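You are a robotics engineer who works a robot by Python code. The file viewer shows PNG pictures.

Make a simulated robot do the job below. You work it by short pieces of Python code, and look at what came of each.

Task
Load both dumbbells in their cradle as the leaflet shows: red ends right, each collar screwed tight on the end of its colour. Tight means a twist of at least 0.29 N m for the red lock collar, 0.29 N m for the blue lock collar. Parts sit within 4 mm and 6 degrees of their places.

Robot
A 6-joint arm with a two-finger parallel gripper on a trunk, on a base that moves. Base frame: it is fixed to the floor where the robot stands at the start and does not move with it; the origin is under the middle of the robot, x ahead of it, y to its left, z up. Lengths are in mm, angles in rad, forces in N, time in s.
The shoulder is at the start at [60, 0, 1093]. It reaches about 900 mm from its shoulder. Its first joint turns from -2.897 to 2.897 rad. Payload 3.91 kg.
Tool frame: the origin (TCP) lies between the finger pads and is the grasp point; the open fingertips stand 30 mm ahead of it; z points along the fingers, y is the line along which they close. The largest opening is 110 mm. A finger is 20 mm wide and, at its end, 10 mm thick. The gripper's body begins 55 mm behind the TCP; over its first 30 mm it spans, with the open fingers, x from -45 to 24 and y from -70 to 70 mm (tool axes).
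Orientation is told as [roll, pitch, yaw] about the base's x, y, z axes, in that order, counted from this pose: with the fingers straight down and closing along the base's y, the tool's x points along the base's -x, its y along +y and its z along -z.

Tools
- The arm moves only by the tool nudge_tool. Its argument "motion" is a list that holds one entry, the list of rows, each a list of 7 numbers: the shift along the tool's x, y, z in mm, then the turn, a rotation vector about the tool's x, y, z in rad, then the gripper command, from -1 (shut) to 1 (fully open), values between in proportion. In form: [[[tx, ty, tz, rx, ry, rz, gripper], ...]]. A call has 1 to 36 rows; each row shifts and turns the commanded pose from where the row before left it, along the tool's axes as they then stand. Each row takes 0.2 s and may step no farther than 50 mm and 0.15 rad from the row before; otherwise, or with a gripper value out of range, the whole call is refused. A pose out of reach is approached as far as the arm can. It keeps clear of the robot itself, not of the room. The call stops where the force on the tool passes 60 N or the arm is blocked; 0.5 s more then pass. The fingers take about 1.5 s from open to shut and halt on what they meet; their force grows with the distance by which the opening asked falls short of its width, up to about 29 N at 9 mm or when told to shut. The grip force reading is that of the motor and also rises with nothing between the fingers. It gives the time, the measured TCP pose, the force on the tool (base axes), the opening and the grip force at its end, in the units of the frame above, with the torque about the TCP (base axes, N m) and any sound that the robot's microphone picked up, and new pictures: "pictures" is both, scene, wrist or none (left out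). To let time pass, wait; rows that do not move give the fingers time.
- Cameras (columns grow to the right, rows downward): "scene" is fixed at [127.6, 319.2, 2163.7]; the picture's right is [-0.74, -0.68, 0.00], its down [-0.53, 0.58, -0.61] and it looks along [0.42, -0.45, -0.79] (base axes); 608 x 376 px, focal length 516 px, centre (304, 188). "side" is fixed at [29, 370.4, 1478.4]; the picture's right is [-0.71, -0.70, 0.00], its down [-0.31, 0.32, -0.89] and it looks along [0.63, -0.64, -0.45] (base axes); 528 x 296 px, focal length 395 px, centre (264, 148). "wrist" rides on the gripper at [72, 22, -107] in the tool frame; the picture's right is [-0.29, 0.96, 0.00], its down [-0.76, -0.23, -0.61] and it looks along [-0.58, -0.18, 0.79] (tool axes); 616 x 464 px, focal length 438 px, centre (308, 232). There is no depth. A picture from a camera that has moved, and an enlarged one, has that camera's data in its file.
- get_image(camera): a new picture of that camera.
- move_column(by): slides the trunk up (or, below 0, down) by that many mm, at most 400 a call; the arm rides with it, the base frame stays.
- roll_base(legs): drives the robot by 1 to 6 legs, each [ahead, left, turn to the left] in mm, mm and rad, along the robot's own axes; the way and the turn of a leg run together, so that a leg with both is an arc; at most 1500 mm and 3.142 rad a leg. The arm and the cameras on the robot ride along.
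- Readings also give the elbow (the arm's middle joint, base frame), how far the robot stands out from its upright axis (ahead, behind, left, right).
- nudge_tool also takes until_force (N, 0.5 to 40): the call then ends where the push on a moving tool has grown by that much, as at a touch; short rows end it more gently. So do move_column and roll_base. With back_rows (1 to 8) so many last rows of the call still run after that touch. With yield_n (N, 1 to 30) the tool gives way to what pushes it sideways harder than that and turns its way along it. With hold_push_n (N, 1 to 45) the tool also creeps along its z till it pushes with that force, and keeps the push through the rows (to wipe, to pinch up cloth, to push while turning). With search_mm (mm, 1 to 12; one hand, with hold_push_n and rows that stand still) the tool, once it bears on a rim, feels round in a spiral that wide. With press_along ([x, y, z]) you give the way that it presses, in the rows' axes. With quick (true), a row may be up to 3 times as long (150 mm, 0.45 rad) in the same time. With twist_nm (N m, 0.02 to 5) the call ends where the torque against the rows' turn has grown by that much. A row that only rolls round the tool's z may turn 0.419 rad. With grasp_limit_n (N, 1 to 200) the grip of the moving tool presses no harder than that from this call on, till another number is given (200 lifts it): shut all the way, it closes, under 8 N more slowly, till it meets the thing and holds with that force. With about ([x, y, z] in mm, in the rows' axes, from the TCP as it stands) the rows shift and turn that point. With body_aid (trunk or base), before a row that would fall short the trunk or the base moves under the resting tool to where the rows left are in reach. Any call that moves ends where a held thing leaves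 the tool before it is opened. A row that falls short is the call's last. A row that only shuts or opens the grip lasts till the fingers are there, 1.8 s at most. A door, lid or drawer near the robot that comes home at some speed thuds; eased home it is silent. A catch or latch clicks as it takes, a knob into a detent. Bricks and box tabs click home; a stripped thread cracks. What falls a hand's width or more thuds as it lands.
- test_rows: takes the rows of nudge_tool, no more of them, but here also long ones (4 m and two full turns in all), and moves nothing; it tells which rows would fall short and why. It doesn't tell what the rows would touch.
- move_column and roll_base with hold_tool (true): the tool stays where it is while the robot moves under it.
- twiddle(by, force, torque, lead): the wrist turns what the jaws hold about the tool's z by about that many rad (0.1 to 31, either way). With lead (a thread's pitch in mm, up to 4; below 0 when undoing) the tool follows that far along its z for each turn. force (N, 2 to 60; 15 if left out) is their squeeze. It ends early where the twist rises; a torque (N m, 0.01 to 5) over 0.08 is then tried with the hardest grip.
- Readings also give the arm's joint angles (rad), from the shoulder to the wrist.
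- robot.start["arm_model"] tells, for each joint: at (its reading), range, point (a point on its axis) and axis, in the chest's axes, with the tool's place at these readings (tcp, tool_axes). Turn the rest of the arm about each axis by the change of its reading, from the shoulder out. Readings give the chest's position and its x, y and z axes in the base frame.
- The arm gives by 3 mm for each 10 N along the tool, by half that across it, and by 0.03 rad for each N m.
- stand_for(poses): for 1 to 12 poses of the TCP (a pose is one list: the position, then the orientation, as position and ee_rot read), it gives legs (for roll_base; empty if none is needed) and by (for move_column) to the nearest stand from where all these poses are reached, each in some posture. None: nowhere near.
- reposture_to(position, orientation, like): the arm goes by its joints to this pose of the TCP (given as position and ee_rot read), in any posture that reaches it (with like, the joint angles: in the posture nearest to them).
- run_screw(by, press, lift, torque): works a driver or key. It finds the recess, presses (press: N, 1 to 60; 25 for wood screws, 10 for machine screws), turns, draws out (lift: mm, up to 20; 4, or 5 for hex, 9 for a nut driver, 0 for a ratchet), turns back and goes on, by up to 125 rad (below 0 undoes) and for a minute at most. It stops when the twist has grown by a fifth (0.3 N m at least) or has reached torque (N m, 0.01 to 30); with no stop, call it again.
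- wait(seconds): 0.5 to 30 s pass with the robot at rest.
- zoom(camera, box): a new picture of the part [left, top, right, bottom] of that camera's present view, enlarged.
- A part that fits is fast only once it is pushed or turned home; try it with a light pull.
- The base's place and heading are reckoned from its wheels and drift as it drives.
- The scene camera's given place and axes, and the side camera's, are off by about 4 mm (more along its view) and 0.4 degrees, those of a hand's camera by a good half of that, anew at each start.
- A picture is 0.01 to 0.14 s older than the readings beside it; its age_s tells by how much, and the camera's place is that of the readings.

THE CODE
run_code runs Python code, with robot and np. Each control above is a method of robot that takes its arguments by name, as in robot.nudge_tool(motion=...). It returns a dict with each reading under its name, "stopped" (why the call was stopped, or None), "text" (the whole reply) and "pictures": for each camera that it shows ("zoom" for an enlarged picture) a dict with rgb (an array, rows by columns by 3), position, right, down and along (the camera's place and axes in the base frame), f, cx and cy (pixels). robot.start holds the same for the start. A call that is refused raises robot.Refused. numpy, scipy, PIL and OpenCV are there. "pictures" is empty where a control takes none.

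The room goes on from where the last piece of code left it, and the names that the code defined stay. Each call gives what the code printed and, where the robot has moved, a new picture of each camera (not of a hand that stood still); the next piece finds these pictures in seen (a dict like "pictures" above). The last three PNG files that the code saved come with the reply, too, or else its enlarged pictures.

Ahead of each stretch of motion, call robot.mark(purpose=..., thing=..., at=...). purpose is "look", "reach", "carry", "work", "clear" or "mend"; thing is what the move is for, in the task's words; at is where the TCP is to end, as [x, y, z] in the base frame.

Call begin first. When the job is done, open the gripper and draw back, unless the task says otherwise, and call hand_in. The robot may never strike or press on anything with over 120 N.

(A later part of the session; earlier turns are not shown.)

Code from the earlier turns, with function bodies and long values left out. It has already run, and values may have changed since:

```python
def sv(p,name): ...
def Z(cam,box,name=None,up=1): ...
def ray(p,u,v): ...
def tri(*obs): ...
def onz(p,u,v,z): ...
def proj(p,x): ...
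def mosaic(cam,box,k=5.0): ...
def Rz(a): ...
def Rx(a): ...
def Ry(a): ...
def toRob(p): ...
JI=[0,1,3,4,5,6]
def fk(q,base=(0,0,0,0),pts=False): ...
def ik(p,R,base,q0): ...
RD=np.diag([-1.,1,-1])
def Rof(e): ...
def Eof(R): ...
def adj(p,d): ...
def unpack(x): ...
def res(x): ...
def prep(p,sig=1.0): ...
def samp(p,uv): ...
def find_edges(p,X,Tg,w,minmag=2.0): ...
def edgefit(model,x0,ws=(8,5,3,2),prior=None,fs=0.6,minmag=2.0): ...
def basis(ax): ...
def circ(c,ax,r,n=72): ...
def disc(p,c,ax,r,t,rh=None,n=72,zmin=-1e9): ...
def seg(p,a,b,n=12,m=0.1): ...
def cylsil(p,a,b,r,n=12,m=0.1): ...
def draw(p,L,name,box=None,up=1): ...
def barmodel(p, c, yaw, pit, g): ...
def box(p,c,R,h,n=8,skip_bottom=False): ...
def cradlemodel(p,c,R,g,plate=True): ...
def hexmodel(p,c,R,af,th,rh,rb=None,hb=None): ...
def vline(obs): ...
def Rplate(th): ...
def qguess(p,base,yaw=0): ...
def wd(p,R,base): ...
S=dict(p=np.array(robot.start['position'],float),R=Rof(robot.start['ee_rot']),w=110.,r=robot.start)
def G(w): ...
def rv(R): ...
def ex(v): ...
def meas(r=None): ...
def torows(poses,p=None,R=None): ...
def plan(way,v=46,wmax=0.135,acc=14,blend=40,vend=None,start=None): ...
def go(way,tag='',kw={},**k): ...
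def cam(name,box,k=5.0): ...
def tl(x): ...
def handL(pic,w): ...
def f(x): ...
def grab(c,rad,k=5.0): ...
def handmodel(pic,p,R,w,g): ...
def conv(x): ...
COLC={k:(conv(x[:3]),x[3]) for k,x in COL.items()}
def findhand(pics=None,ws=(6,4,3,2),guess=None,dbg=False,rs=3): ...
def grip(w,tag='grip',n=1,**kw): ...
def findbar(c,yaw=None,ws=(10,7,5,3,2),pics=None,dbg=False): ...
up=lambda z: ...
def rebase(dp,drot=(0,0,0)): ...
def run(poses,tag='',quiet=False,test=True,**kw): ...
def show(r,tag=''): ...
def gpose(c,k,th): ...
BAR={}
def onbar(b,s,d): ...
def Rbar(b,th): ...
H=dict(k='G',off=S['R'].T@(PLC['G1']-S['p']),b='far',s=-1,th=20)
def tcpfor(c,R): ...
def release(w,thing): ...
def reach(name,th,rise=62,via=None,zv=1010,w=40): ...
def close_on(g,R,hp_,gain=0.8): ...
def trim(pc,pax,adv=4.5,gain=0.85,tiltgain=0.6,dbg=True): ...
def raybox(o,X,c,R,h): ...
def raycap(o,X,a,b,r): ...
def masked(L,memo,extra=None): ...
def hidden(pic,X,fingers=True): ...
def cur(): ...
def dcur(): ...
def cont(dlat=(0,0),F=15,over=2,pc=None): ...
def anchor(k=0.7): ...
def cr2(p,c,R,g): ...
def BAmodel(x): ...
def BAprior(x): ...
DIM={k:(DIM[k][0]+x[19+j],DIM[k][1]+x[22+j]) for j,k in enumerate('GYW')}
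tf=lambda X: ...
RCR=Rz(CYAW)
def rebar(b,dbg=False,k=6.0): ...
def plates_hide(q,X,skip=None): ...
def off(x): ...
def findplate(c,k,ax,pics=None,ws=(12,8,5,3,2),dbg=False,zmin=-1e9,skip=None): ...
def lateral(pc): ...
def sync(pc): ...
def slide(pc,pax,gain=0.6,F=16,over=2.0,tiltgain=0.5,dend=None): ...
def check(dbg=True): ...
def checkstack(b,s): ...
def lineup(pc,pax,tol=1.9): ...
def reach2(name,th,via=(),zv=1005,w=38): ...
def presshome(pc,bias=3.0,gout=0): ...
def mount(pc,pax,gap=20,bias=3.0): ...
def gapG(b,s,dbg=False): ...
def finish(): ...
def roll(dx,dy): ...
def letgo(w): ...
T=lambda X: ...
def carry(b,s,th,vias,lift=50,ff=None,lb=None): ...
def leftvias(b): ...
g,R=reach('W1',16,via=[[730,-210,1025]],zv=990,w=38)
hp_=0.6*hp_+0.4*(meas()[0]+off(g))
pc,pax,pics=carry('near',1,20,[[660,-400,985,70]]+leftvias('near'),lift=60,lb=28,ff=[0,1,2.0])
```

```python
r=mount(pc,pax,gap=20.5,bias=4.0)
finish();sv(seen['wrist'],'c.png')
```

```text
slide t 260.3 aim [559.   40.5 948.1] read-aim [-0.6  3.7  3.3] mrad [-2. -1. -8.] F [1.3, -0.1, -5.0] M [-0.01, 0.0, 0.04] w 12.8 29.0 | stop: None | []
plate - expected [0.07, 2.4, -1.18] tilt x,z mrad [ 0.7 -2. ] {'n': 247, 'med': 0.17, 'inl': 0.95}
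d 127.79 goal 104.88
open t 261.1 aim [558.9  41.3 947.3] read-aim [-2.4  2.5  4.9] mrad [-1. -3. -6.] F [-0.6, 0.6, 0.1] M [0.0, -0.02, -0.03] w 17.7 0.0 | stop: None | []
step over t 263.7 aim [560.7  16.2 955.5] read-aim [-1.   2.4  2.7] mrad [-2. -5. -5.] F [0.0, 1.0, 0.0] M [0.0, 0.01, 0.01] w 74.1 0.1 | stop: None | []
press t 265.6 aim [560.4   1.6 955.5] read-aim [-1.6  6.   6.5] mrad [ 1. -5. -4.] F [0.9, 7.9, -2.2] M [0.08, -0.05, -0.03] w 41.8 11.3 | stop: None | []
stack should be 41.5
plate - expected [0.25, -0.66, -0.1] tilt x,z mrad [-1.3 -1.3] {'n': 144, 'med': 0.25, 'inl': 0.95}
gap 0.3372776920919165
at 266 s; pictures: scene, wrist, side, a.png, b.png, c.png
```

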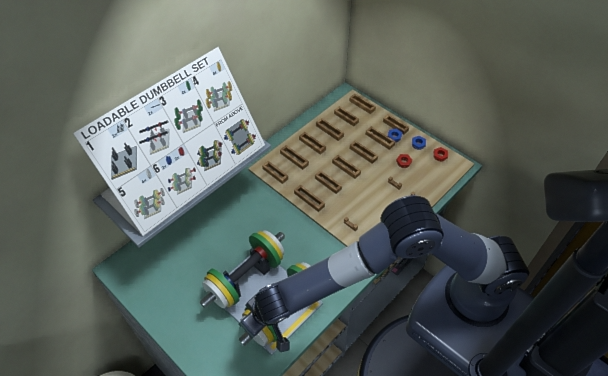

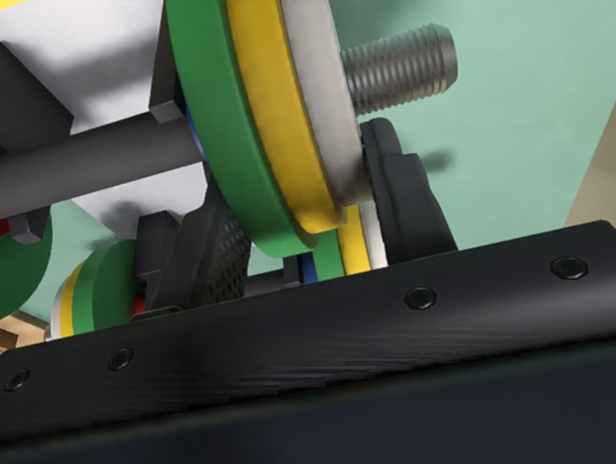

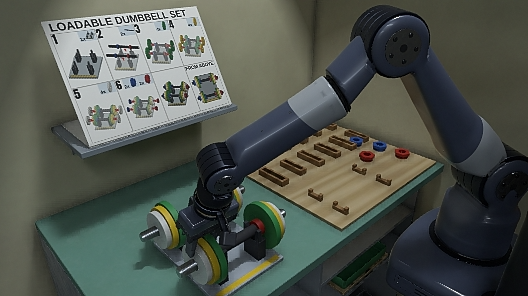

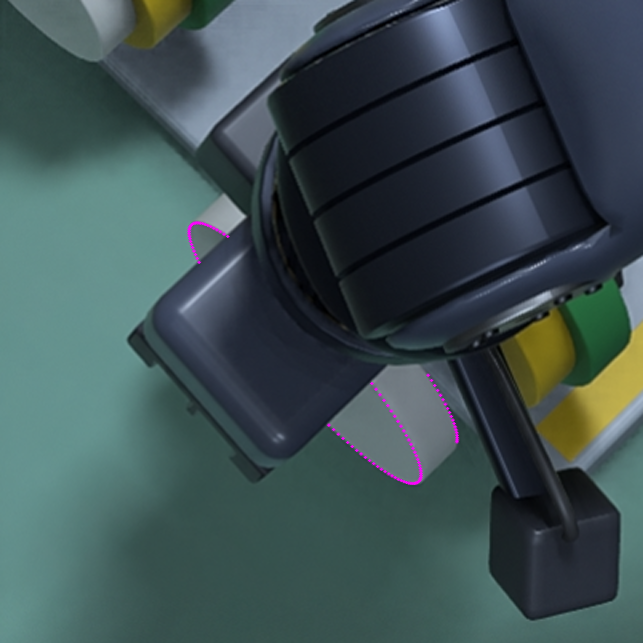

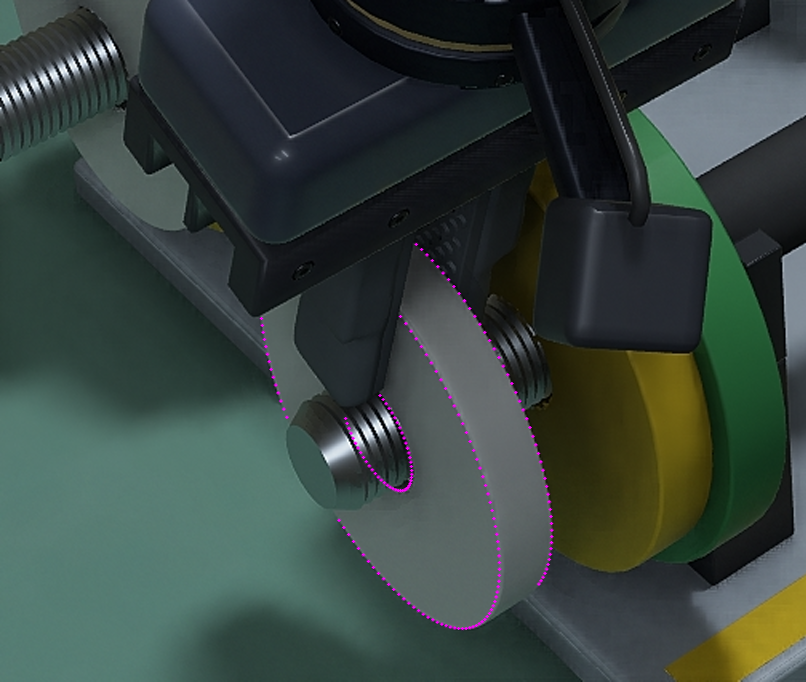

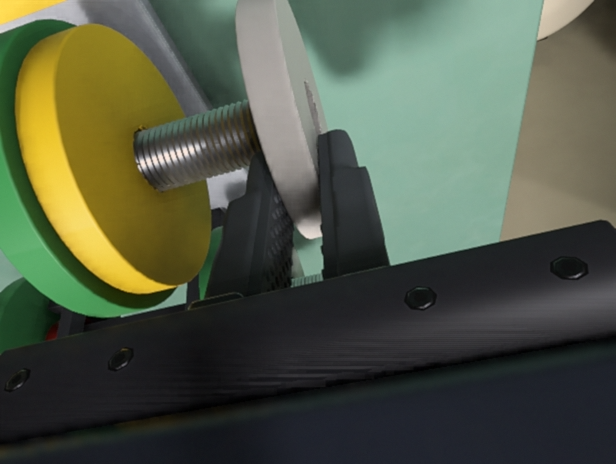

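```python
CAMA=np.arctan2(24,80)
def Rscr(b,s,phi):
    z=-s*BAR[b][1];u=np.array([0,0,1.]);return np.stack([u,np.cross(z,u),z],1)@Rz(np.radians(phi)-CAMA)
def iks(p,R,base):
    out=[];az=np.arctan2((p-205*R[:,2])[1]-base[1],(p-205*R[:,2])[0]-base[0]-60)
    for j5 in(-1.6,1.6):
        for j6 in(-1.5,1.5):
            for j7 in(-2,0,2):
                q,e=ik(p,R,base,[-az,0.8,0,1.5,j5,j6,j7])
                if e<0.5 and not any(np.abs(q-o).max()<0.02 for o in out): out.append(q)
    return out
for b,s,base in[('far',-1,(145,-430,0,0)),('near',-1,(145,-430,0,0)),('far',1,(145,20,0,0)),('near',1,(145,20,0,0))]:
    for d in(195,145):
        print(b,s,d,[q.round(2).tolist() for q in iks(onbar(b,s,d),Rscr(b,s,0),base)])
At=cam('scene',[290,115,450,255],6.0);Bt=cam('side',[250,125,420,225],6.0);sv(At,'a.png');sv(Bt,'b.png')
```

```text
far -1 195 [[0.11, 1.36, 0.0, 1.22, -1.65, -1.62, -2.87], [0.11, 1.36, 0.0, 1.22, 1.49, 1.62, 0.27]]
far -1 145 [[0.01, 1.36, 0.0, 1.23, -1.57, -1.57, -2.88], [0.01, 1.36, 0.0, 1.23, 1.58, 1.57, 0.26]]
near -1 195 [[0.15, 1.25, 0.0, 1.75, -1.7, -1.59, 2.99], [0.15, 1.25, 0.0, 1.75, 1.44, 1.59, -0.15]]
near -1 145 [[0.01, 1.25, 0.0, 1.76, -1.56, -1.57, 2.98], [0.01, 1.25, 0.0, 1.76, 1.58, 1.57, -0.16]]
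far 1 195 [[-0.52, 1.51, 0.0, 0.79, 1.95, -1.96, 2.08], [-0.52, 1.51, 0.0, 0.79, -1.19, 1.96, -1.06]]
far 1 145 [[-0.45, 1.46, 0.0, 0.92, 1.92, -1.88, 2.14], [-0.45, 1.46, 0.0, 0.92, -1.23, 1.88, -1.0]]
near 1 195 [[-0.68, 1.32, 0.0, 1.35, -0.93, 1.87, -0.66], [-0.68, 1.32, 0.0, 1.35, 2.22, -1.87, 2.48]]
near 1 145 [[-0.6, 1.29, 0.0, 1.47, -0.99, 1.79, -0.61], [-0.6, 1.29, 0.0, 1.47, 2.15, -1.79, 2.53]]
at 266 s; pictures: a.png, b.png
```

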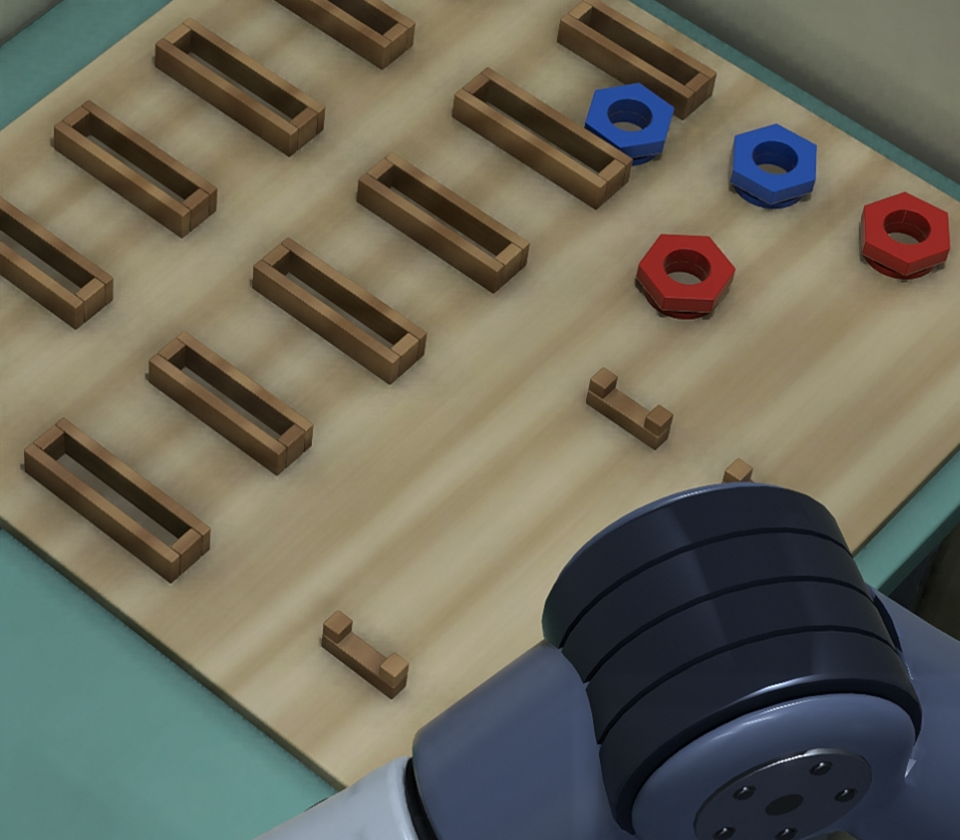

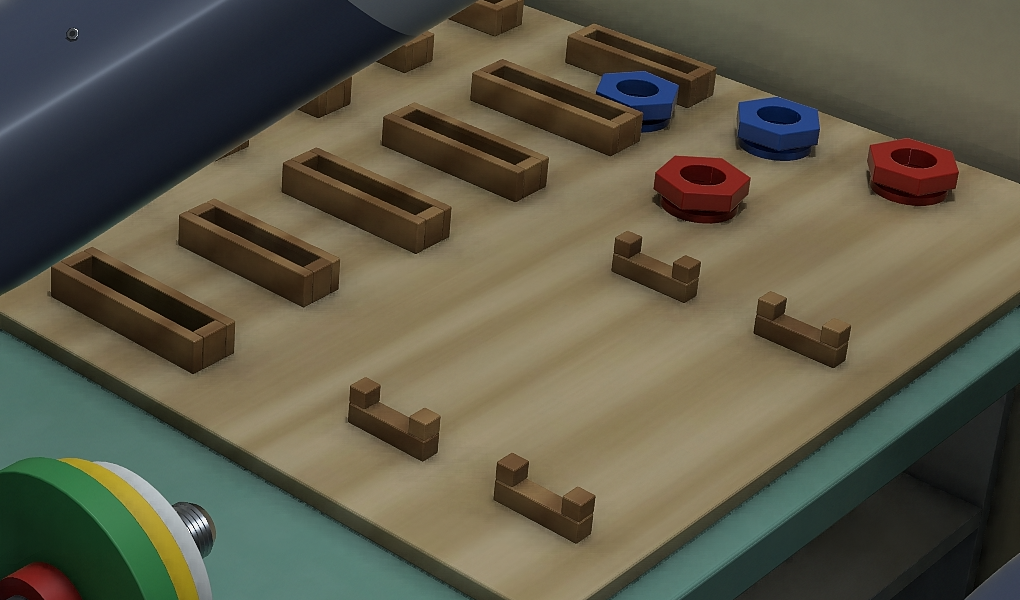

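```python
for k,(a,b) in {'restB far top':((338,621),(365,385)),'restB near top':((394,664),(425,415)),'G1 near-left top':((173,561),(193,340)),'G1 near-right top':((210,530),(235,321)),'G1 far-left top':((25,448),(51,262)),
 'G2 near-left top':((601,190),(613,126)),'G2 near-right top':((633,162),(642,112)),'W4 near-left top':((688,95),(693,80)),'W4 near-right top':((716,76),(716,68)),'W4 far-left top':((558,22),(567,38)),'G2 far-right':((487,68),(502,59))}.items():
    print(k,*tri((At,*a),(Bt,*b)))
def colmodel(p,c,R,g=(47.0,10.9,12.85,19.9,21.5,4.5)):
    "c: centre of the hex face; R[:,2] out of that face"
    af,th,rh,h,rb,tb=g;ax=R[:,2];L=hexmodel(p,c,R,af,th,rh);top=(p['position']-c)@ax>0
    X,T,rad=circ(c-ax*h,ax,rb,48);v=p['position']-X;v/=np.linalg.norm(v,axis=1,keepdims=True)
    # boss rim: hidden behind the hex?
    u=((c-ax*th-p['position'])@ax)/((X-p['position'])@ax);Y=p['position']+u[:,None]*(X-p['position'])-(c-ax*th)
    hexr=np.max([abs(Y@(R@[np.cos(a),np.sin(a),0])) for a in np.radians([0,60,120])],0)
    L.append((p,X,T,(((rad*v).sum(1)>0.1)&(hexr>af/2+0.7)) if top else np.ones(48,bool)))
    X,T,_=circ(c-ax*h,ax,rh,36);L.append((p,X,T,np.full(36,not top)))
    return L
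ks=['r1','r2','b1'];
mod=lambda x: sum([colmodel(p,COLC[k][0]+x[6+4*i:9+4*i],Rz(np.radians(COLC[k][1]+x[9+4*i])),x[:6]) for i,k in enumerate(ks) for p in(At,Bt)],[])
x,inf=edgefit(mod,np.r_[47.0,10.9,12.85,19.9,21.5,4.5,np.zeros(12)],ws=(5,3,2),prior=lambda x:[x[5]-4.5]);print(x.round(2).tolist(),inf);CGEO=x[:6].copy()
draw(Bt,mod(x),'b.png',(560,40,1000,240),3)
mod=lambda x: sum([colmodel(p,COLC['b2'][0]+x[:3],Rz(np.radians(COLC['b2'][1]+x[3])),CGEO) for p in(At,Bt)],[])
x,inf=edgefit(mod,np.zeros(4),ws=(5,3,2));print(x,inf);COLC['b2']=(COLC['b2'][0]+x[:3],COLC['b2'][1]+x[3])
def simpath(ps,base,q0,every=2):
    q=np.array(q0);out=[]
    for i,(p,R,w) in enumerate(ps):
        qn,e=ik(p,R,base,q);dq=np.abs(qn-q).max();q=qn
        cam_=p+R@[81,24,-118];wr=p-205*R[:,2]
        if i%every==0 or i==len(ps)-1 or e>0.5: print(i,p.round(0),q[JI].round(2).tolist(),'e',round(e,1),'dq',round(dq,2),'cam',cam_.round(0),'wr',wr.round(0))
    return q
```

```text
restB far top [ 630.2 -431.7  847.7] [0.1, 0.1]
restB near top [ 592.  -429.8  849. ] [0.1, 0.1]
G1 near-left top [ 717.9 -403.2  847.4] [0.7, 0.7]
G1 near-right top [ 716.1 -431.6  847.5] [0.1, 0.1]
G1 far-left top [ 823.8 -404.9  849.2] [0.4, 0.4]
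G2 near-left top [ 706.4 -758.4  850. ] [0.5, 0.5]
G2 near-right top [ 706.  -788.7  849.1] [0.5, 0.5]
W4 near-left top [ 714.3 -857.   845.3] [0.5, 0.5]
W4 near-right top [ 710.3 -877.6  848.3] [0.1, 0.1]
W4 far-left top [ 807.  -854.2  845.3] [0.4, 0.4]
G2 far-right [ 814.3 -794.   847.1] [0.1, 0.1]
[46.84, 10.91, 12.82, 20.11, 21.48, 4.5, 0.08, -0.2, -0.17, -0.12, 0.15, -0.28, -0.15, -0.15, 0.04, -0.11, -0.07, -0.14] {'n': 654, 'med': 0.13, 'inl': 1.0}
[-0.2  0.1  0.1  0.8] {'n': 197, 'med': 0.16, 'inl': 0.96}
at 266 s; pictures: b.png
```

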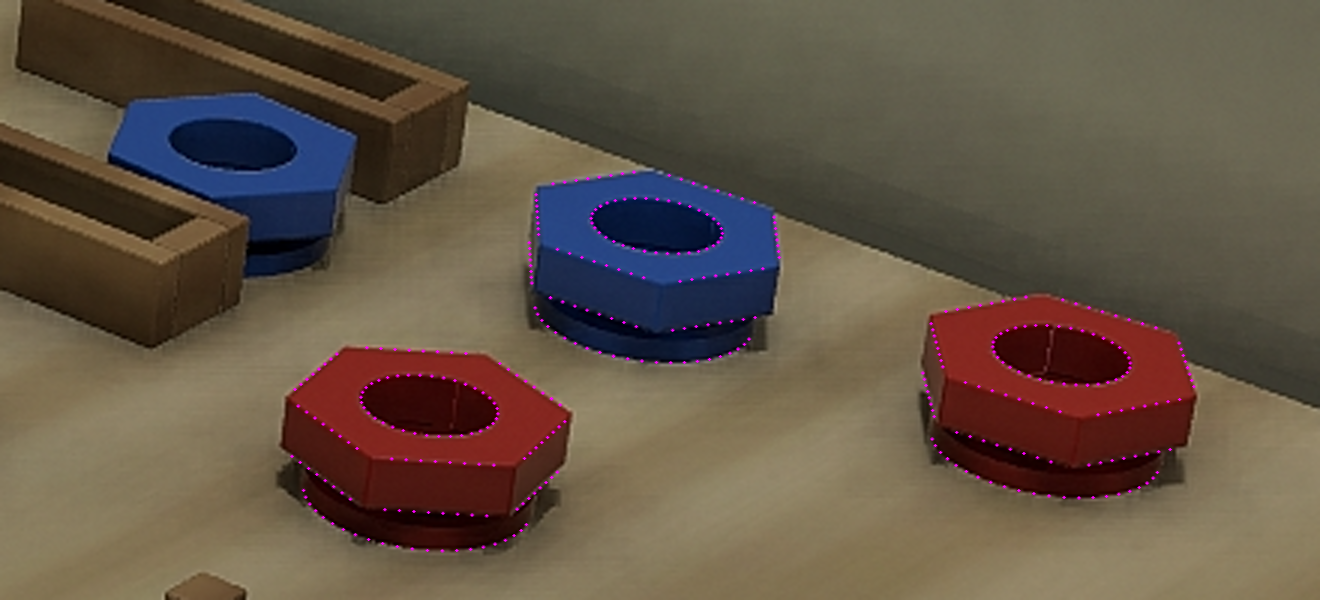

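```python
def cpose(k,psi):
    c,an=COLC[k];psi=an-30+60*np.round((psi-(an-30))/60)
    return c+up(14.0),Rz(np.radians(psi))@RD,psi
g,R,psi=cpose('r2',-20);print(psi)
base=(145,-430,0,0)
q0,e=ik(g,R,base,qguess(g,base,np.radians(psi)));print(q0,e)
def rightway(b,g,R,d=197):
    Rs=Rscr(b,-1,-90)
    return [dict(p=g+up(60),b=30,v=26),dict(p=onbar(b,-1,d+45)+up(48),R=Rs,b=30),dict(p=onbar(b,-1,d+16)+up(2),b=12,v=24),dict(p=onbar(b,-1,d),v=14)]
for b in('near','far'):
    q=simpath(plan(rightway(b,g,R),start=(g,R,0)),base,q0,3)
letgo(60)
robot.mark(purpose='reach',thing='red lock collar',at=g.tolist())
go([dict(p=S['p']+up(70),b=25,v=30),dict(p=[580,-220,1028],b=70),dict(p=g+up(110),R=R,w=62,b=50),dict(p=g+up(34),v=24)],'to r2')
hp_,hR=findhand(ws=(10,7,4,3,2),dbg=True);print('by reading',meas()[0]+off(g)-S['p'])
rebar('near');checkstack('near',1)
```

```text
-21.65018197588512
[ 0.6  1.   0.   1.2 -0.   0.9 -0.3] 9.231979413458835e-07
0 [ 637. -747.  873.] [0.63, 1.01, 1.24, -0.0, 0.89, -0.26] e 0.0 dq 0.02 cam [ 571. -695.  991.] wr [ 637. -747. 1078.]
3 [ 629. -700.  924.] [0.63, 0.87, 1.34, 0.2, 0.99, -0.43] e 0.0 dq 0.13 cam [ 553. -672. 1044.] wr [ 617. -734. 1125.]
6 [ 610. -603.  930.] [0.63, 0.83, 1.52, 0.58, 1.09, -0.78] e 0.0 dq 0.12 cam [ 519. -625. 1041.] wr [ 583. -706. 1105.]
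9 [ 592. -506.  936.] [0.58, 0.86, 1.67, 0.88, 1.24, -1.1] e 0.0 dq 0.1 cam [ 494. -573. 1019.] wr [ 562. -665. 1062.]
12 [ 574. -409.  942.] [0.46, 0.97, 1.77, 1.13, 1.43, -1.4] e 0.0 dq 0.1 cam [ 478. -510.  984.] wr [ 553. -604. 1003.]
15 [ 559. -318.  932.] [0.25, 1.16, 1.78, 1.34, 1.62, -1.66] e 0.0 dq 0.08 cam [ 472. -434.  932.] wr [ 554. -523.  932.]
18 [ 560. -282.  899.] [0.16, 1.25, 1.75, 1.43, 1.59, -1.72] e 0.0 dq 0.03 cam [ 473. -398.  899.] wr [ 555. -487.  899.]
0 [ 637. -747.  873.] [0.63, 1.01, 1.24, -0.0, 0.89, -0.26] e 0.0 dq 0.02 cam [ 571. -695.  991.] wr [ 637. -747. 1078.]
3 [ 645. -700.  924.] [0.61, 0.9, 1.28, 0.2, 1.02, -0.41] e 0.0 dq 0.13 cam [ 569. -672. 1044.] wr [ 634. -735. 1125.]
6 [ 662. -604.  930.] [0.57, 0.91, 1.35, 0.57, 1.14, -0.69] e 0.0 dq 0.12 cam [ 571. -626. 1041.] wr [ 635. -707. 1105.]
9 [ 679. -507.  936.] [0.49, 0.98, 1.38, 0.9, 1.3, -0.92] e 0.0 dq 0.1 cam [ 581. -575. 1019.] wr [ 648. -666. 1062.]
12 [ 695. -411.  942.] [0.35, 1.11, 1.36, 1.19, 1.49, -1.12] e 0.0 dq 0.09 cam [ 600. -512.  984.] wr [ 674. -605. 1003.]
15 [ 709. -320.  932.] [0.18, 1.28, 1.25, 1.43, 1.66, -1.26] e 0.0 dq 0.07 cam [ 622. -436.  932.] wr [ 705. -525.  932.]
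18 [ 710. -284.  899.] [0.11, 1.36, 1.22, 1.49, 1.62, -1.3] e 0.0 dq 0.02 cam [ 623. -401.  899.] wr [ 706. -489.  899.]
open t 267.4 aim [560.4   1.6 955.5] read-aim [0.6 4.4 5.1] mrad [ 0. -5. -4.] F [0.2, 0.1, 0.3] M [0.0, 0.0, -0.03] w 59.9 0.1 | stop: None | []
to r2 t 273.2 aim [ 637.3 -746.8  894.7] read-aim [-3.9  2.5  5.9] mrad [-3. -1. -4.] F [0.8, 0.3, 0.7] M [-0.01, 0.01, -0.02] w 61.2 0.1 | stop: None | []
hand - aim [0.17, 1.65, -0.22] mrad [-0.5 -0.5  4.2] {'n': 212, 'med': 0.17, 'inl': 0.94}
by reading [-0.4  3.8  2.2]
bar near [-0.38, -0.95, 3.07] {'n': 178, 'med': 0.14, 'inl': 0.97}
plate - expected [0.27, 0.33, -0.23] tilt x,z mrad [-0.5  0.2] {'n': 257, 'med': 0.14, 'inl': 1.0}
   near 1 G d 0.33
plate - expected [0.24, 0.52, -0.32] tilt x,z mrad [1.7 1.9] {'n': 166, 'med': 0.16, 'inl': 0.98}
   near 1 Y d 0.52
plate - expected [0.04, 0.6, -0.29] tilt x,z mrad [0.8 1.5] {'n': 319, 'med': 0.16, 'inl': 0.92}
   near 1 W d 0.6
at 273 s; pictures: scene, wrist, side, a.png, b.png
```

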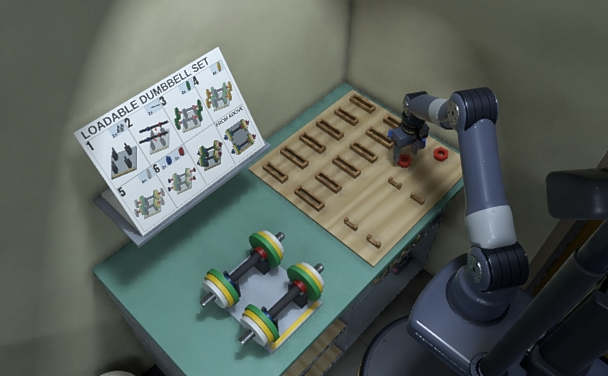

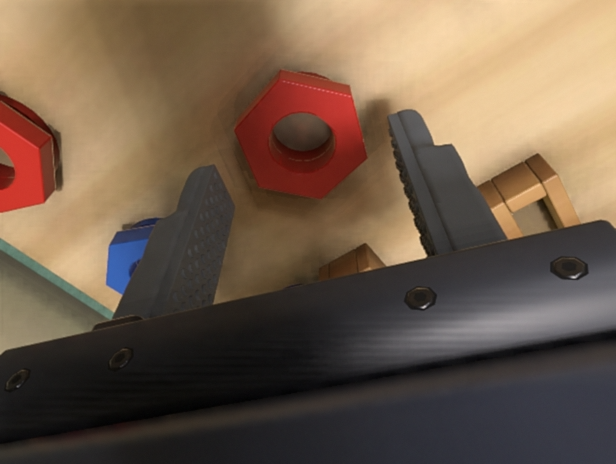

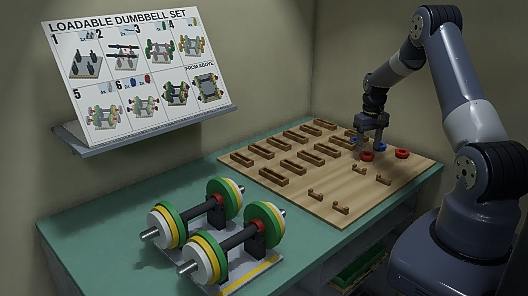

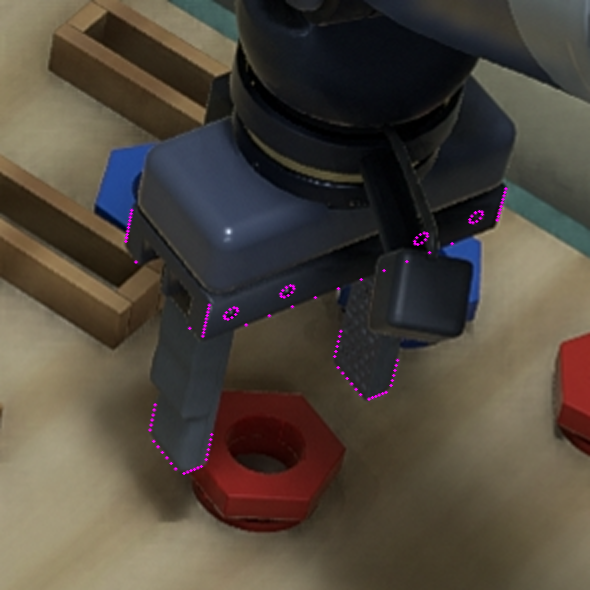

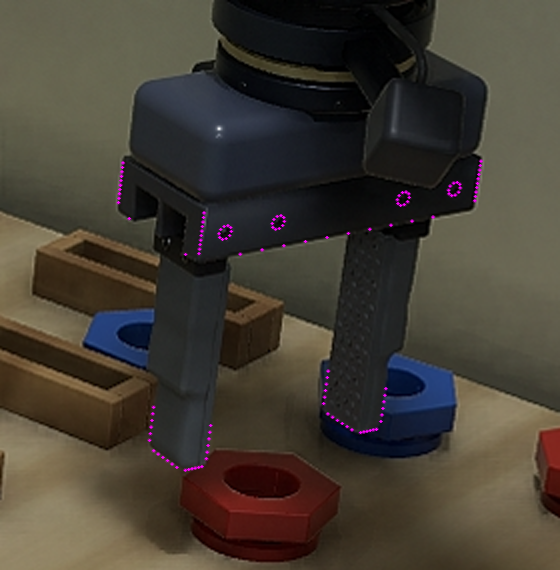

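```python
def wrist(box=(150,0,470,260),k=2.5):
    "enlarged hand picture with its camera given in tool axes"
    q=prep(mosaic('wrist',list(box),k),1.2);q.update(WCAM);return q
_a=np.array([[-0.29,0.96,0.0],[-0.76,-0.23,-0.61],[-0.58,-0.18,0.79]])
w0=robot.start['pictures']['wrist'];R_=Rof(robot.start['ee_rot'])
_a=np.stack([R_.T@w0[k] for k in('right','down','along')],1);U,_,Vt=np.linalg.svd(_a);_a=U@Vt
WCAM=dict(position=np.array([72,22,-107.]),right=_a[:,0],down=_a[:,1],along=_a[:,2])
def col_in_tool(q,c0,R0,ws=(14,9,5,3,2),dbg=False,w=None,rs=0.5):
    w=w or S['r']['grip_width'];memo={}
    def mod(x):
        L=colmodel(q,c0+x[:3],ex(x[3:]/100)@R0,CGEO);out=[]
        for i,(p,X,T,m) in enumerate(L):
            if i not in memo:
                h=raybox(q['position'],X,np.array([0,0,-79.]),np.eye(3),[23.5,56,24.5])
                for s in(1,-1): h|=raybox(q['position'],X,np.array([0,s*(w/2+7.7),-12.]),np.eye(3),[10.5,7,42])
                memo[i]=~h
            out.append((p,X,T,m&memo[i]))
        return out
    x,inf=edgefit(mod,np.zeros(6),ws=ws,prior=lambda x:x[3:]*rs)
    if dbg: draw(q,mod(x),'c.png',up=1.3)
    print('collar in tool',(c0+x[:3]).round(2).tolist(),'mrad',x[3:]*10,inf);return c0+x[:3],ex(x[3:]/100)@R0
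RCT=np.diag([1.,-1,-1])@Rz(np.pi/2)     # collar axes in the tool: hex face toward the hand, flats to the pads
q=wrist();ct,Rt=col_in_tool(q,hR.T@(COLC['r2'][0]-hp_),RCT,dbg=True);print('from the fixed cameras',hR.T@(COLC['r2'][0]-hp_))
rebase(0.8*(hp_-S['p']))
go([dict(p=g,R=R,v=12)],'down')
hp_,hR=findhand(dbg=True)
q=wrist();ct,Rt=col_in_tool(q,hR.T@(COLC['r2'][0]-hp_),RCT,dbg=True);print('from the fixed cameras',hR.T@(COLC['r2'][0]-hp_))
```

```text
collar in tool [-1.51, -3.04, 51.07] mrad [13.5 -6.5  2.6] {'n': 89, 'med': 0.32, 'inl': 0.97}
from the fixed cameras [-0.4 -1.6 47.8]
down t 274.4 aim [ 637.3 -746.8  860.7] read-aim [-3.8 -1.2  5.1] mrad [-3. -1. -4.] F [0.0, -0.5, 0.2] M [0.01, 0.02, 0.01] w 61.2 0.1 | stop: None | []
hand - aim [0.66, -1.33, 1.56] mrad [-1.4  0.2  5. ] {'n': 218, 'med': 0.18, 'inl': 0.93}
collar in tool [0.04, -0.45, 18.31] mrad [-11.5  26.1  -4.7] {'n': 83, 'med': 0.35, 'inl': 0.9}
from the fixed cameras [ 1.1  1.  15.6]
at 274 s; pictures: scene, wrist, side, a.png, b.png, c.png
```

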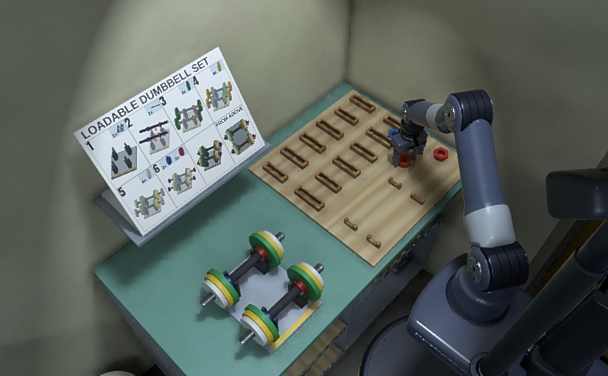

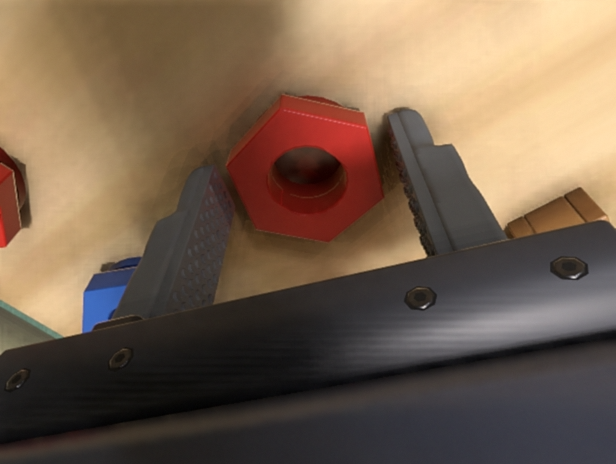

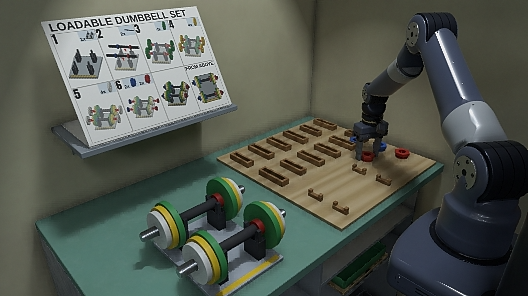

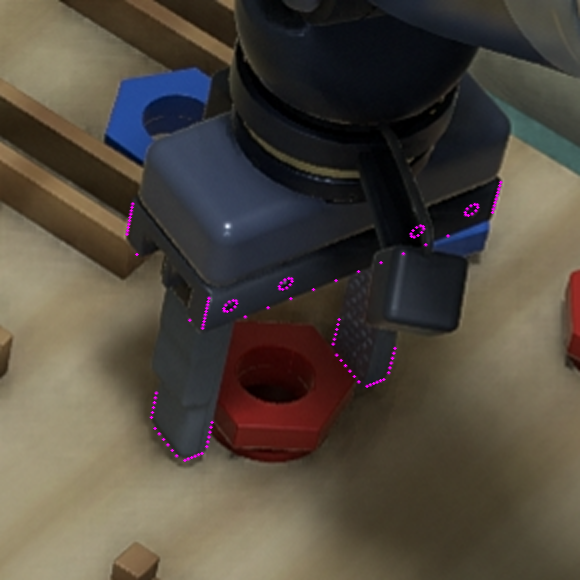

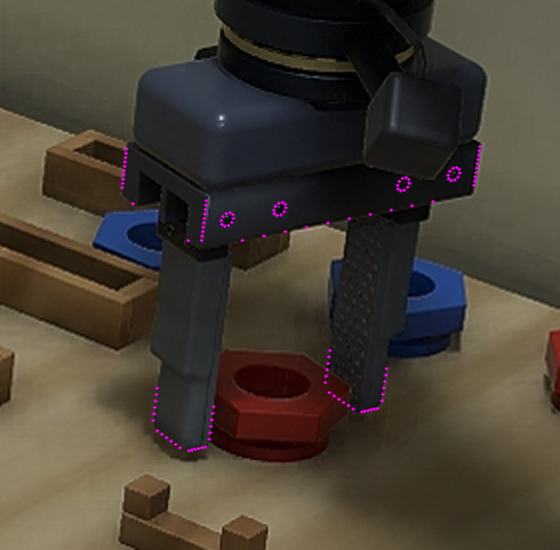

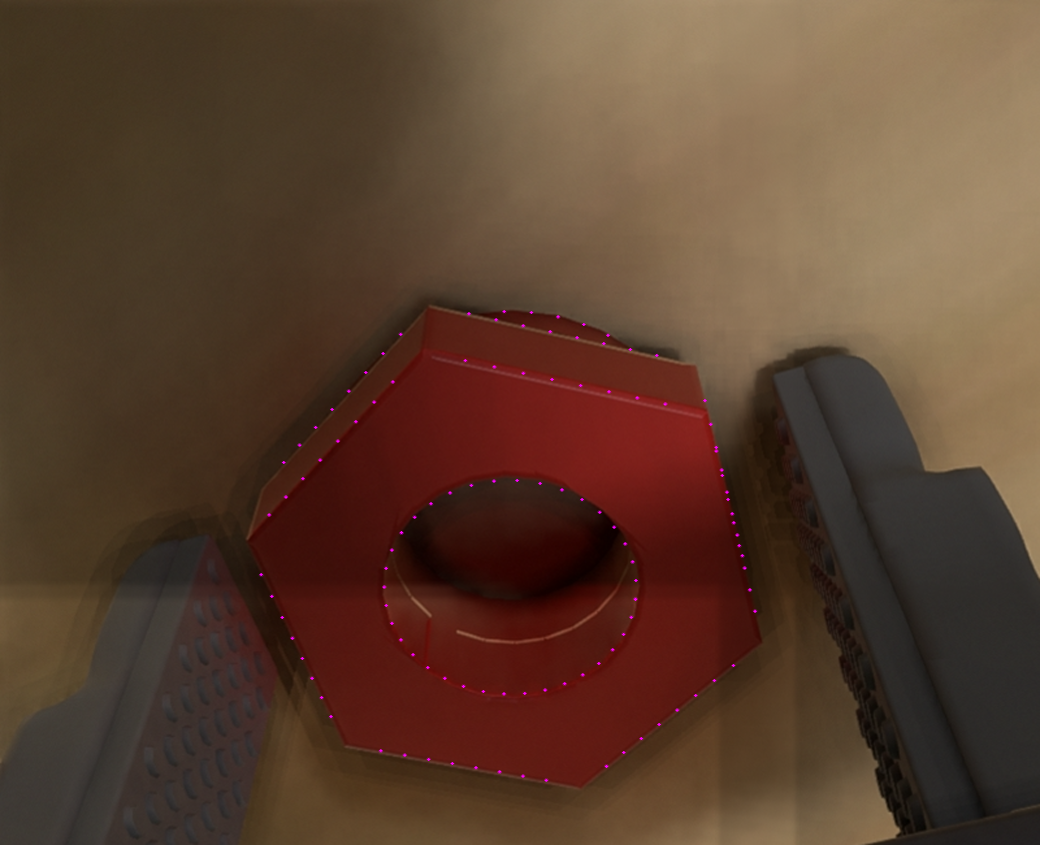

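```python
WCAM['position']=WCAM['position']+[1.1,1.45,-3.0]
rebase(0.55*(hp_-S['p']))
r=run([(g,R,54),(g,R,0)],'close',test=False)
q=wrist();ct,Rt=col_in_tool(q,np.array([0,0,14.5]),RCT,dbg=True)
H.clear();H.update(k='C',b='near',s=-1)
robot.mark(purpose='carry',thing='red lock collar',at=onbar('near',-1,184).tolist())
go(rightway('near',g,R,d=194),'carry')
q=wrist();ct,Rt=col_in_tool(q,ct,RCT,dbg=True)
pics=grab(S['p']+25*S['R'][:,2],70,6.0);sv(pics[0],'a.png');sv(pics[1],'b.png')
```

```text
close t 275.4 aim [ 637.3 -746.8  860.7] read-aim [-4.  -0.4  6. ] mrad [-2.  1. -4.] F [0.2, 0.0, 0.7] M [-0.05, -0.04, 0.02] w 46.0 29.0 | stop: None | []
collar in tool [0.36, 0.19, 14.87] mrad [-6.6 13.2  1.3] {'n': 84, 'med': 0.2, 'inl': 0.92}
carry t 279.6 aim [ 559.5 -279.   899.4] read-aim [-0.3  0.6  4.6] mrad [-3. -1. -3.] F [0.2, 0.3, -0.8] M [-0.08, 0.0, 0.0] w 46.0 28.7 | stop: None | []
collar in tool [0.44, 0.17, 14.86] mrad [-1.9  5.7 -0. ] {'n': 62, 'med': 0.17, 'inl': 0.9}
at 280 s; pictures: scene, wrist, side, c.png, a.png, b.png
```

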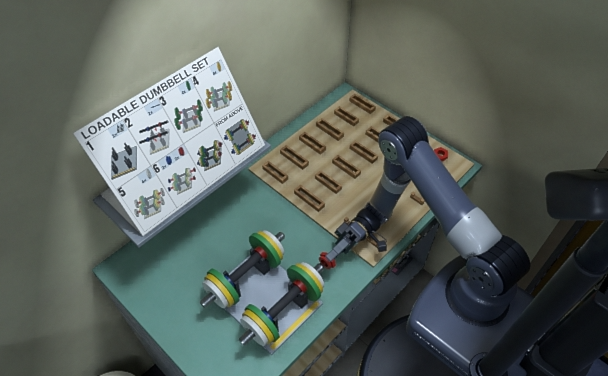

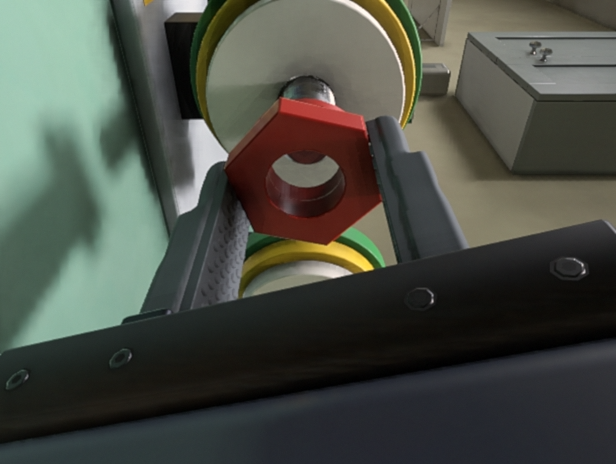

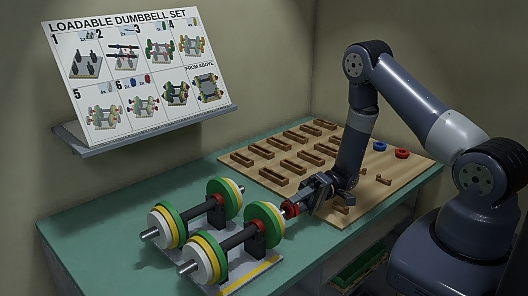

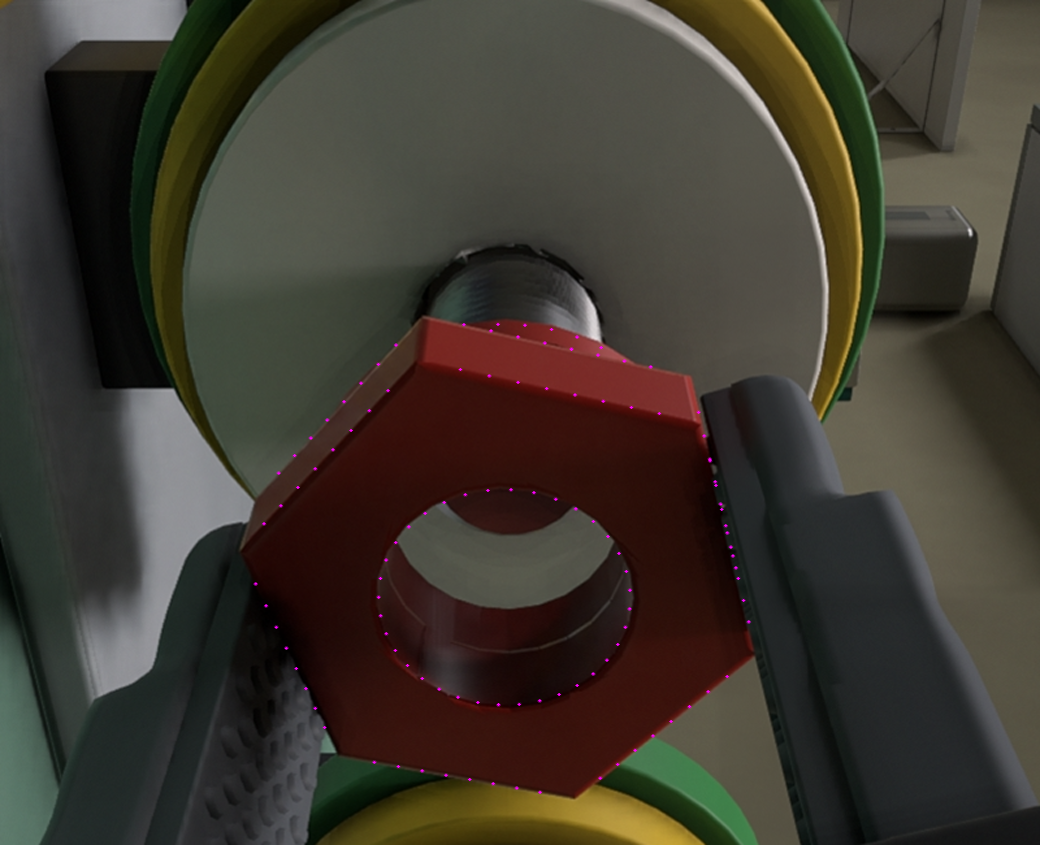

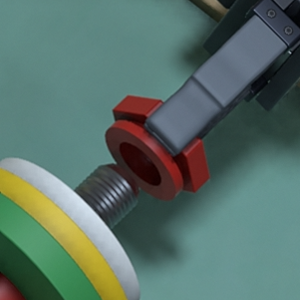

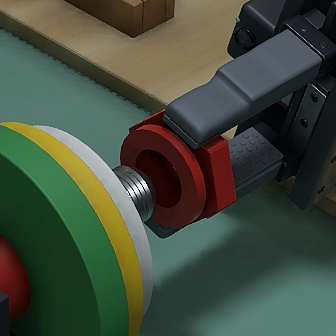

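```python
def colmodel2(p,c,R):
    af,th,rh,h,rb,tb=CGEO;ax=R[:,2];o=p['position'];top=(o-c)@ax>0
    L=colmodel(p,c,R,CGEO)
    if not top:
        X,T,rad=circ(c-ax*(h-tb),ax,rb,48);v=o-X;v/=np.linalg.norm(v,axis=1,keepdims=True)
        out=[]
        for q,X_,T_,m in L[:12]:
            hid=np.zeros(len(X_),bool)
            for hh in(h,h-tb):
                u=((c-ax*hh-o)@ax)/((X_-o)@ax);hid|=np.linalg.norm(o+u[:,None]*(X_-o)-(c-ax*hh),axis=1)<rb+0.7
            out.append((q,X_,T_,m&~hid))
        L=out+L[12:]
    return L
def findcollar(c,R,dbg=True,ws=(12,8,5,3,2),rs=1.0,hand=True):
    pics=grab(c-8*R[:,2],62,6.0);memo={}
    def oth(q,X):
        m=plates_hide(q,X)
        for c0,a in BAR.values(): m|=raycap(q['position'],X,c0-a*139,c0+a*139,12.7)
        return m
    mod=lambda x: masked(sum([colmodel2(q,c+x[:3],ex(x[3:]/100)@R) for q in pics],[]),memo,oth)
    x,inf=edgefit(mod,np.zeros(6),ws=ws,prior=lambda x:x[3:]*rs)
    if dbg: draw(pics[0],mod(x),'a.png',up=2.6);draw(pics[1],mod(x),'b.png',up=2.6)
    c=c+x[:3];R=ex(x[3:]/100)@R;b,s=H['b'],H['s'];c0,ax=BAR[b];f=c-CGEO[3]*R[:,2];d=s*(f-c0)@ax
    print('collar boss face d',round(d,2),'lateral',(RCR.T@(f-onbar(b,s,d))).round(2).tolist(),'tilt mrad',np.cross(s*ax,R[:,2])*1000,inf)
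    return c,R,d
def stack_in_tool(q=None,dbg=False,d0=None,ws=(16,10,6,3,2)):
    "white plate's outer face centre and bar axis, in tool axes"
    q=q or wrist((170,0,450,200));b,s=H['b'],H['s'];p,R=S['p'],S['R']
    c0=R.T@(onbar(b,s,111.6)-p);a0=R.T@(s*BAR[b][1]);dn=R.T@up(-0.85);memo={};w=S['r']['grip_width']
    def mod(x):
        c=c0+x[:3]+dn;a=ex([x[3]/100,x[4]/100,0])@a0;L=[]
        for k,o in(('W',0),('Y',13.0),('G',27.0)):
            X,T,_=circ(c-a*o,a,DIM[k][0],180);L.append((q,X,T,np.ones(180,bool)))
        out=[]
        for i,(p_,X,T,m) in enumerate(L):
            if i not in memo:
                h=raybox(q['position'],X,np.array([0,0,-79.]),np.eye(3),[23.5,56,24.5])|raycap(q['position'],X,np.array([0,0,20.]),np.array([0,0,22.]),29)
                for s_ in(1,-1): h|=raybox(q['position'],X,np.array([0,s_*(w/2+7.7),-12.]),np.eye(3),[11.5,8,43])
                for j,(k,o) in enumerate((('W',0),('Y',13.0))):
                    if j<i:
                        cc=c-a*o;u=((cc-q['position'])@a)/((X-q['position'])@a);h|=np.linalg.norm(q['position']+u[:,None]*(X-q['position'])-cc,axis=1)<DIM[k][0]+1.5
                memo[i]=~h
            out.append((p_,X,T,m&memo[i]))
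        return out
    x,inf=edgefit(mod,np.zeros(5),ws=ws,prior=lambda x:x[3:]*1.5)
    if dbg: draw(q,mod(x),'c.png',up=1.5)
    print('stack in tool',(c0+x[:3]).round(2).tolist(),'expected',c0.round(2).tolist(),'tilt',x[3:]*10,inf);return c0+x[:3]
cc,cR,d=findcollar(S['p']+S['R']@ct,S['R']@RCT)
stack_in_tool(dbg=True);findhand();
```

```text
collar boss face d 161.12 lateral [0.1, 0.0, -0.44] tilt mrad [ 7.5 -0.2 10.5] {'n': 184, 'med': 0.33, 'inl': 0.97}
stack in tool [2.17, 1.15, 81.96] expected [-0.0, -0.0, 82.4] tilt [ -1.7 -17.5] {'n': 129, 'med': 0.33, 'inl': 0.92}
hand - aim [0.79, -2.29, -0.64] mrad [-2.9  0.8 -1.8] {'n': 186, 'med': 0.38, 'inl': 0.83}
at 280 s; pictures: a.png, b.png, c.png
```

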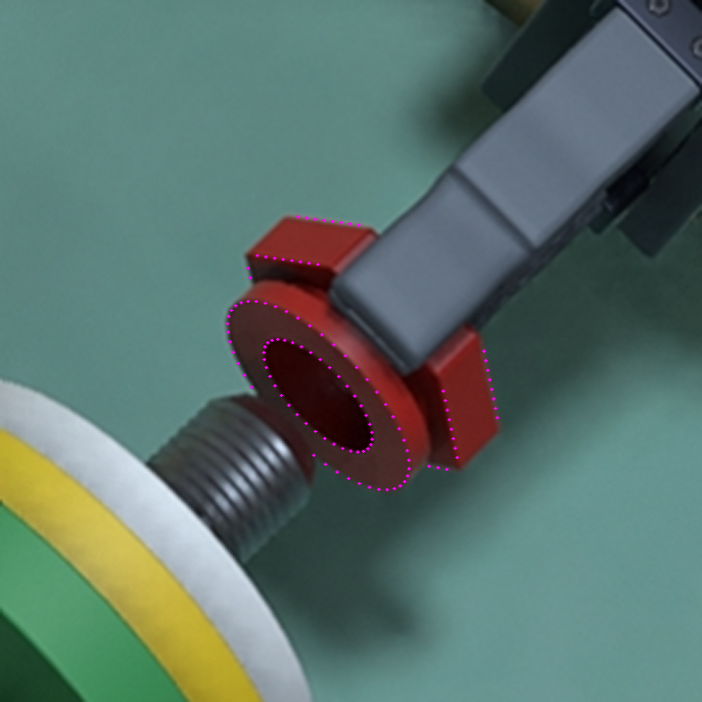

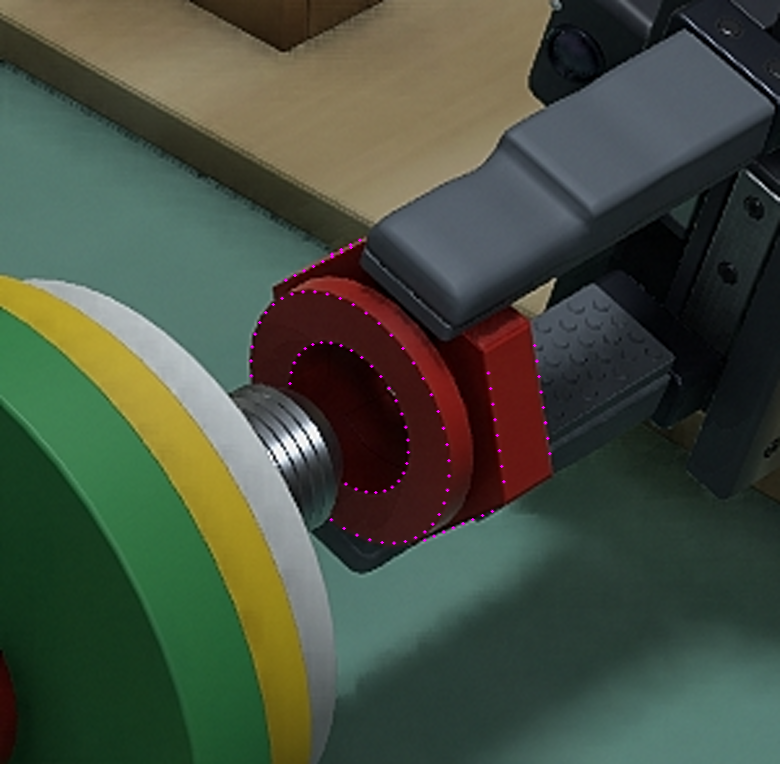

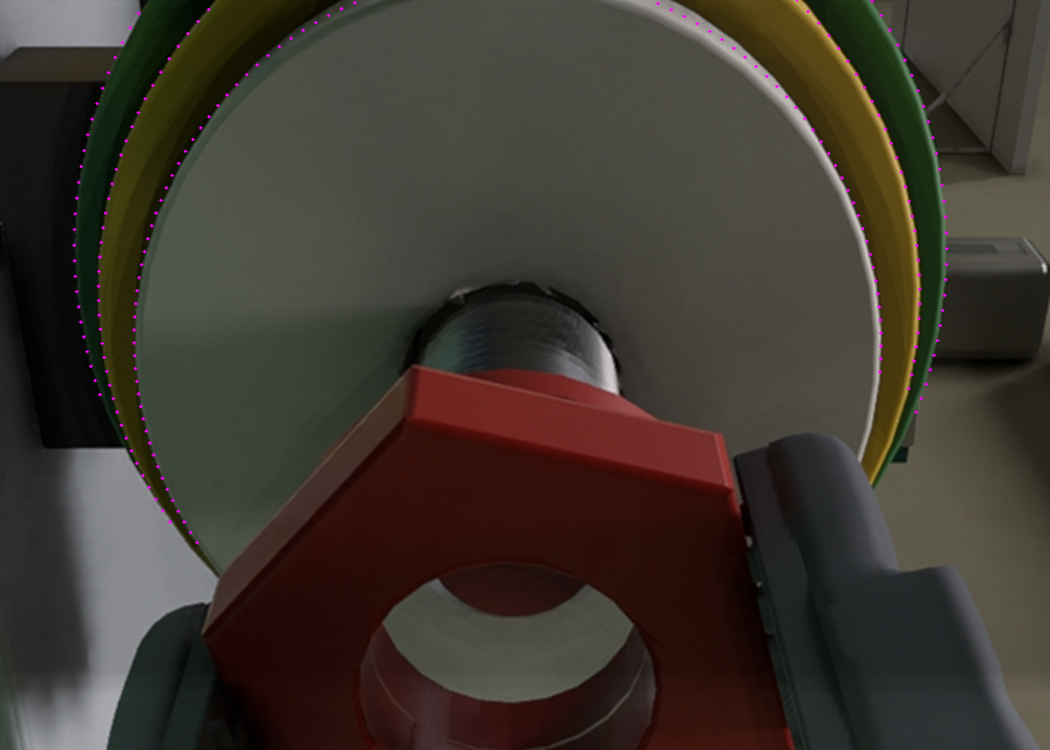

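```python
H['ct']=ct.copy()
rebase(cc-(S['p']+S['R']@ct))
Rs=Rscr('near',-1,-90)
def tcp_c(dface,R): return onbar(H['b'],H['s'],dface+CGEO[3])-R@H['ct']
def dface(): return H['s']*(S['p']+S['R']@H['ct']-BAR[H['b']][0])@BAR[H['b']][1]-CGEO[3]
robot.mark(purpose='work',thing='red lock collar',at=tcp_c(111.4,Rs).tolist())
ps=plan([dict(p=tcp_c(154,Rs),R=Rs,v=4,b=1),dict(p=tcp_c(138,Rs),v=2)])
r=run(ps,'touch',until_force=4);print(r['text']);print('book d',dface())
cc,cR,d=findcollar(S['p']+S['R']@ct,S['R']@RCT)
```

```text
touch t 282.0 aim [ 560.5 -258.   899.4] read-aim [-3.4  1.3  6.2] mrad [-8. -0. -3.] F [-1.2, -1.0, -3.1] M [-0.06, 0.01, 0.02] w 46.0 28.5 | stop: None | []
time_s: 282.0
position: [557.1, -256.7, 905.6]
ee_rot: [1.562, -0.292, -0.022]
force: [-1.2, -1.0, -3.1]
moment: [-0.06, 0.01, 0.02]
grip_width: 46.0
grasp_force: 28.5
joint angles: [0.091, 1.258, 0.0, 1.717, 1.503, 1.58, -1.681]
elbow: [541.2, -459.8, 1232.8]
joints allow a turn about the tool's z of: [4.712, -1.222]
trunk travel left (down, up): [-533.0, 57.0]
robot x, y, heading: [145.0, -429.8, -0.004]
stands out: [457.0, 300.0, 297.0, 296.0]
chest position: [128.2, -426.2, 1094.9]
chest axes: [[0.9999, -0.0039, 0.0167], [0.0039, 1.0, -0.0021], [-0.0167, 0.0021, 0.9999]]
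book d 137.99999999999994
collar boss face d 138.12 lateral [-0.55, -0.0, 0.97] tilt mrad [10.9 -0.2  7.9] {'n': 125, 'med': 0.28, 'inl': 0.98}
at 282 s; pictures: scene, wrist, side, a.png, b.png
```

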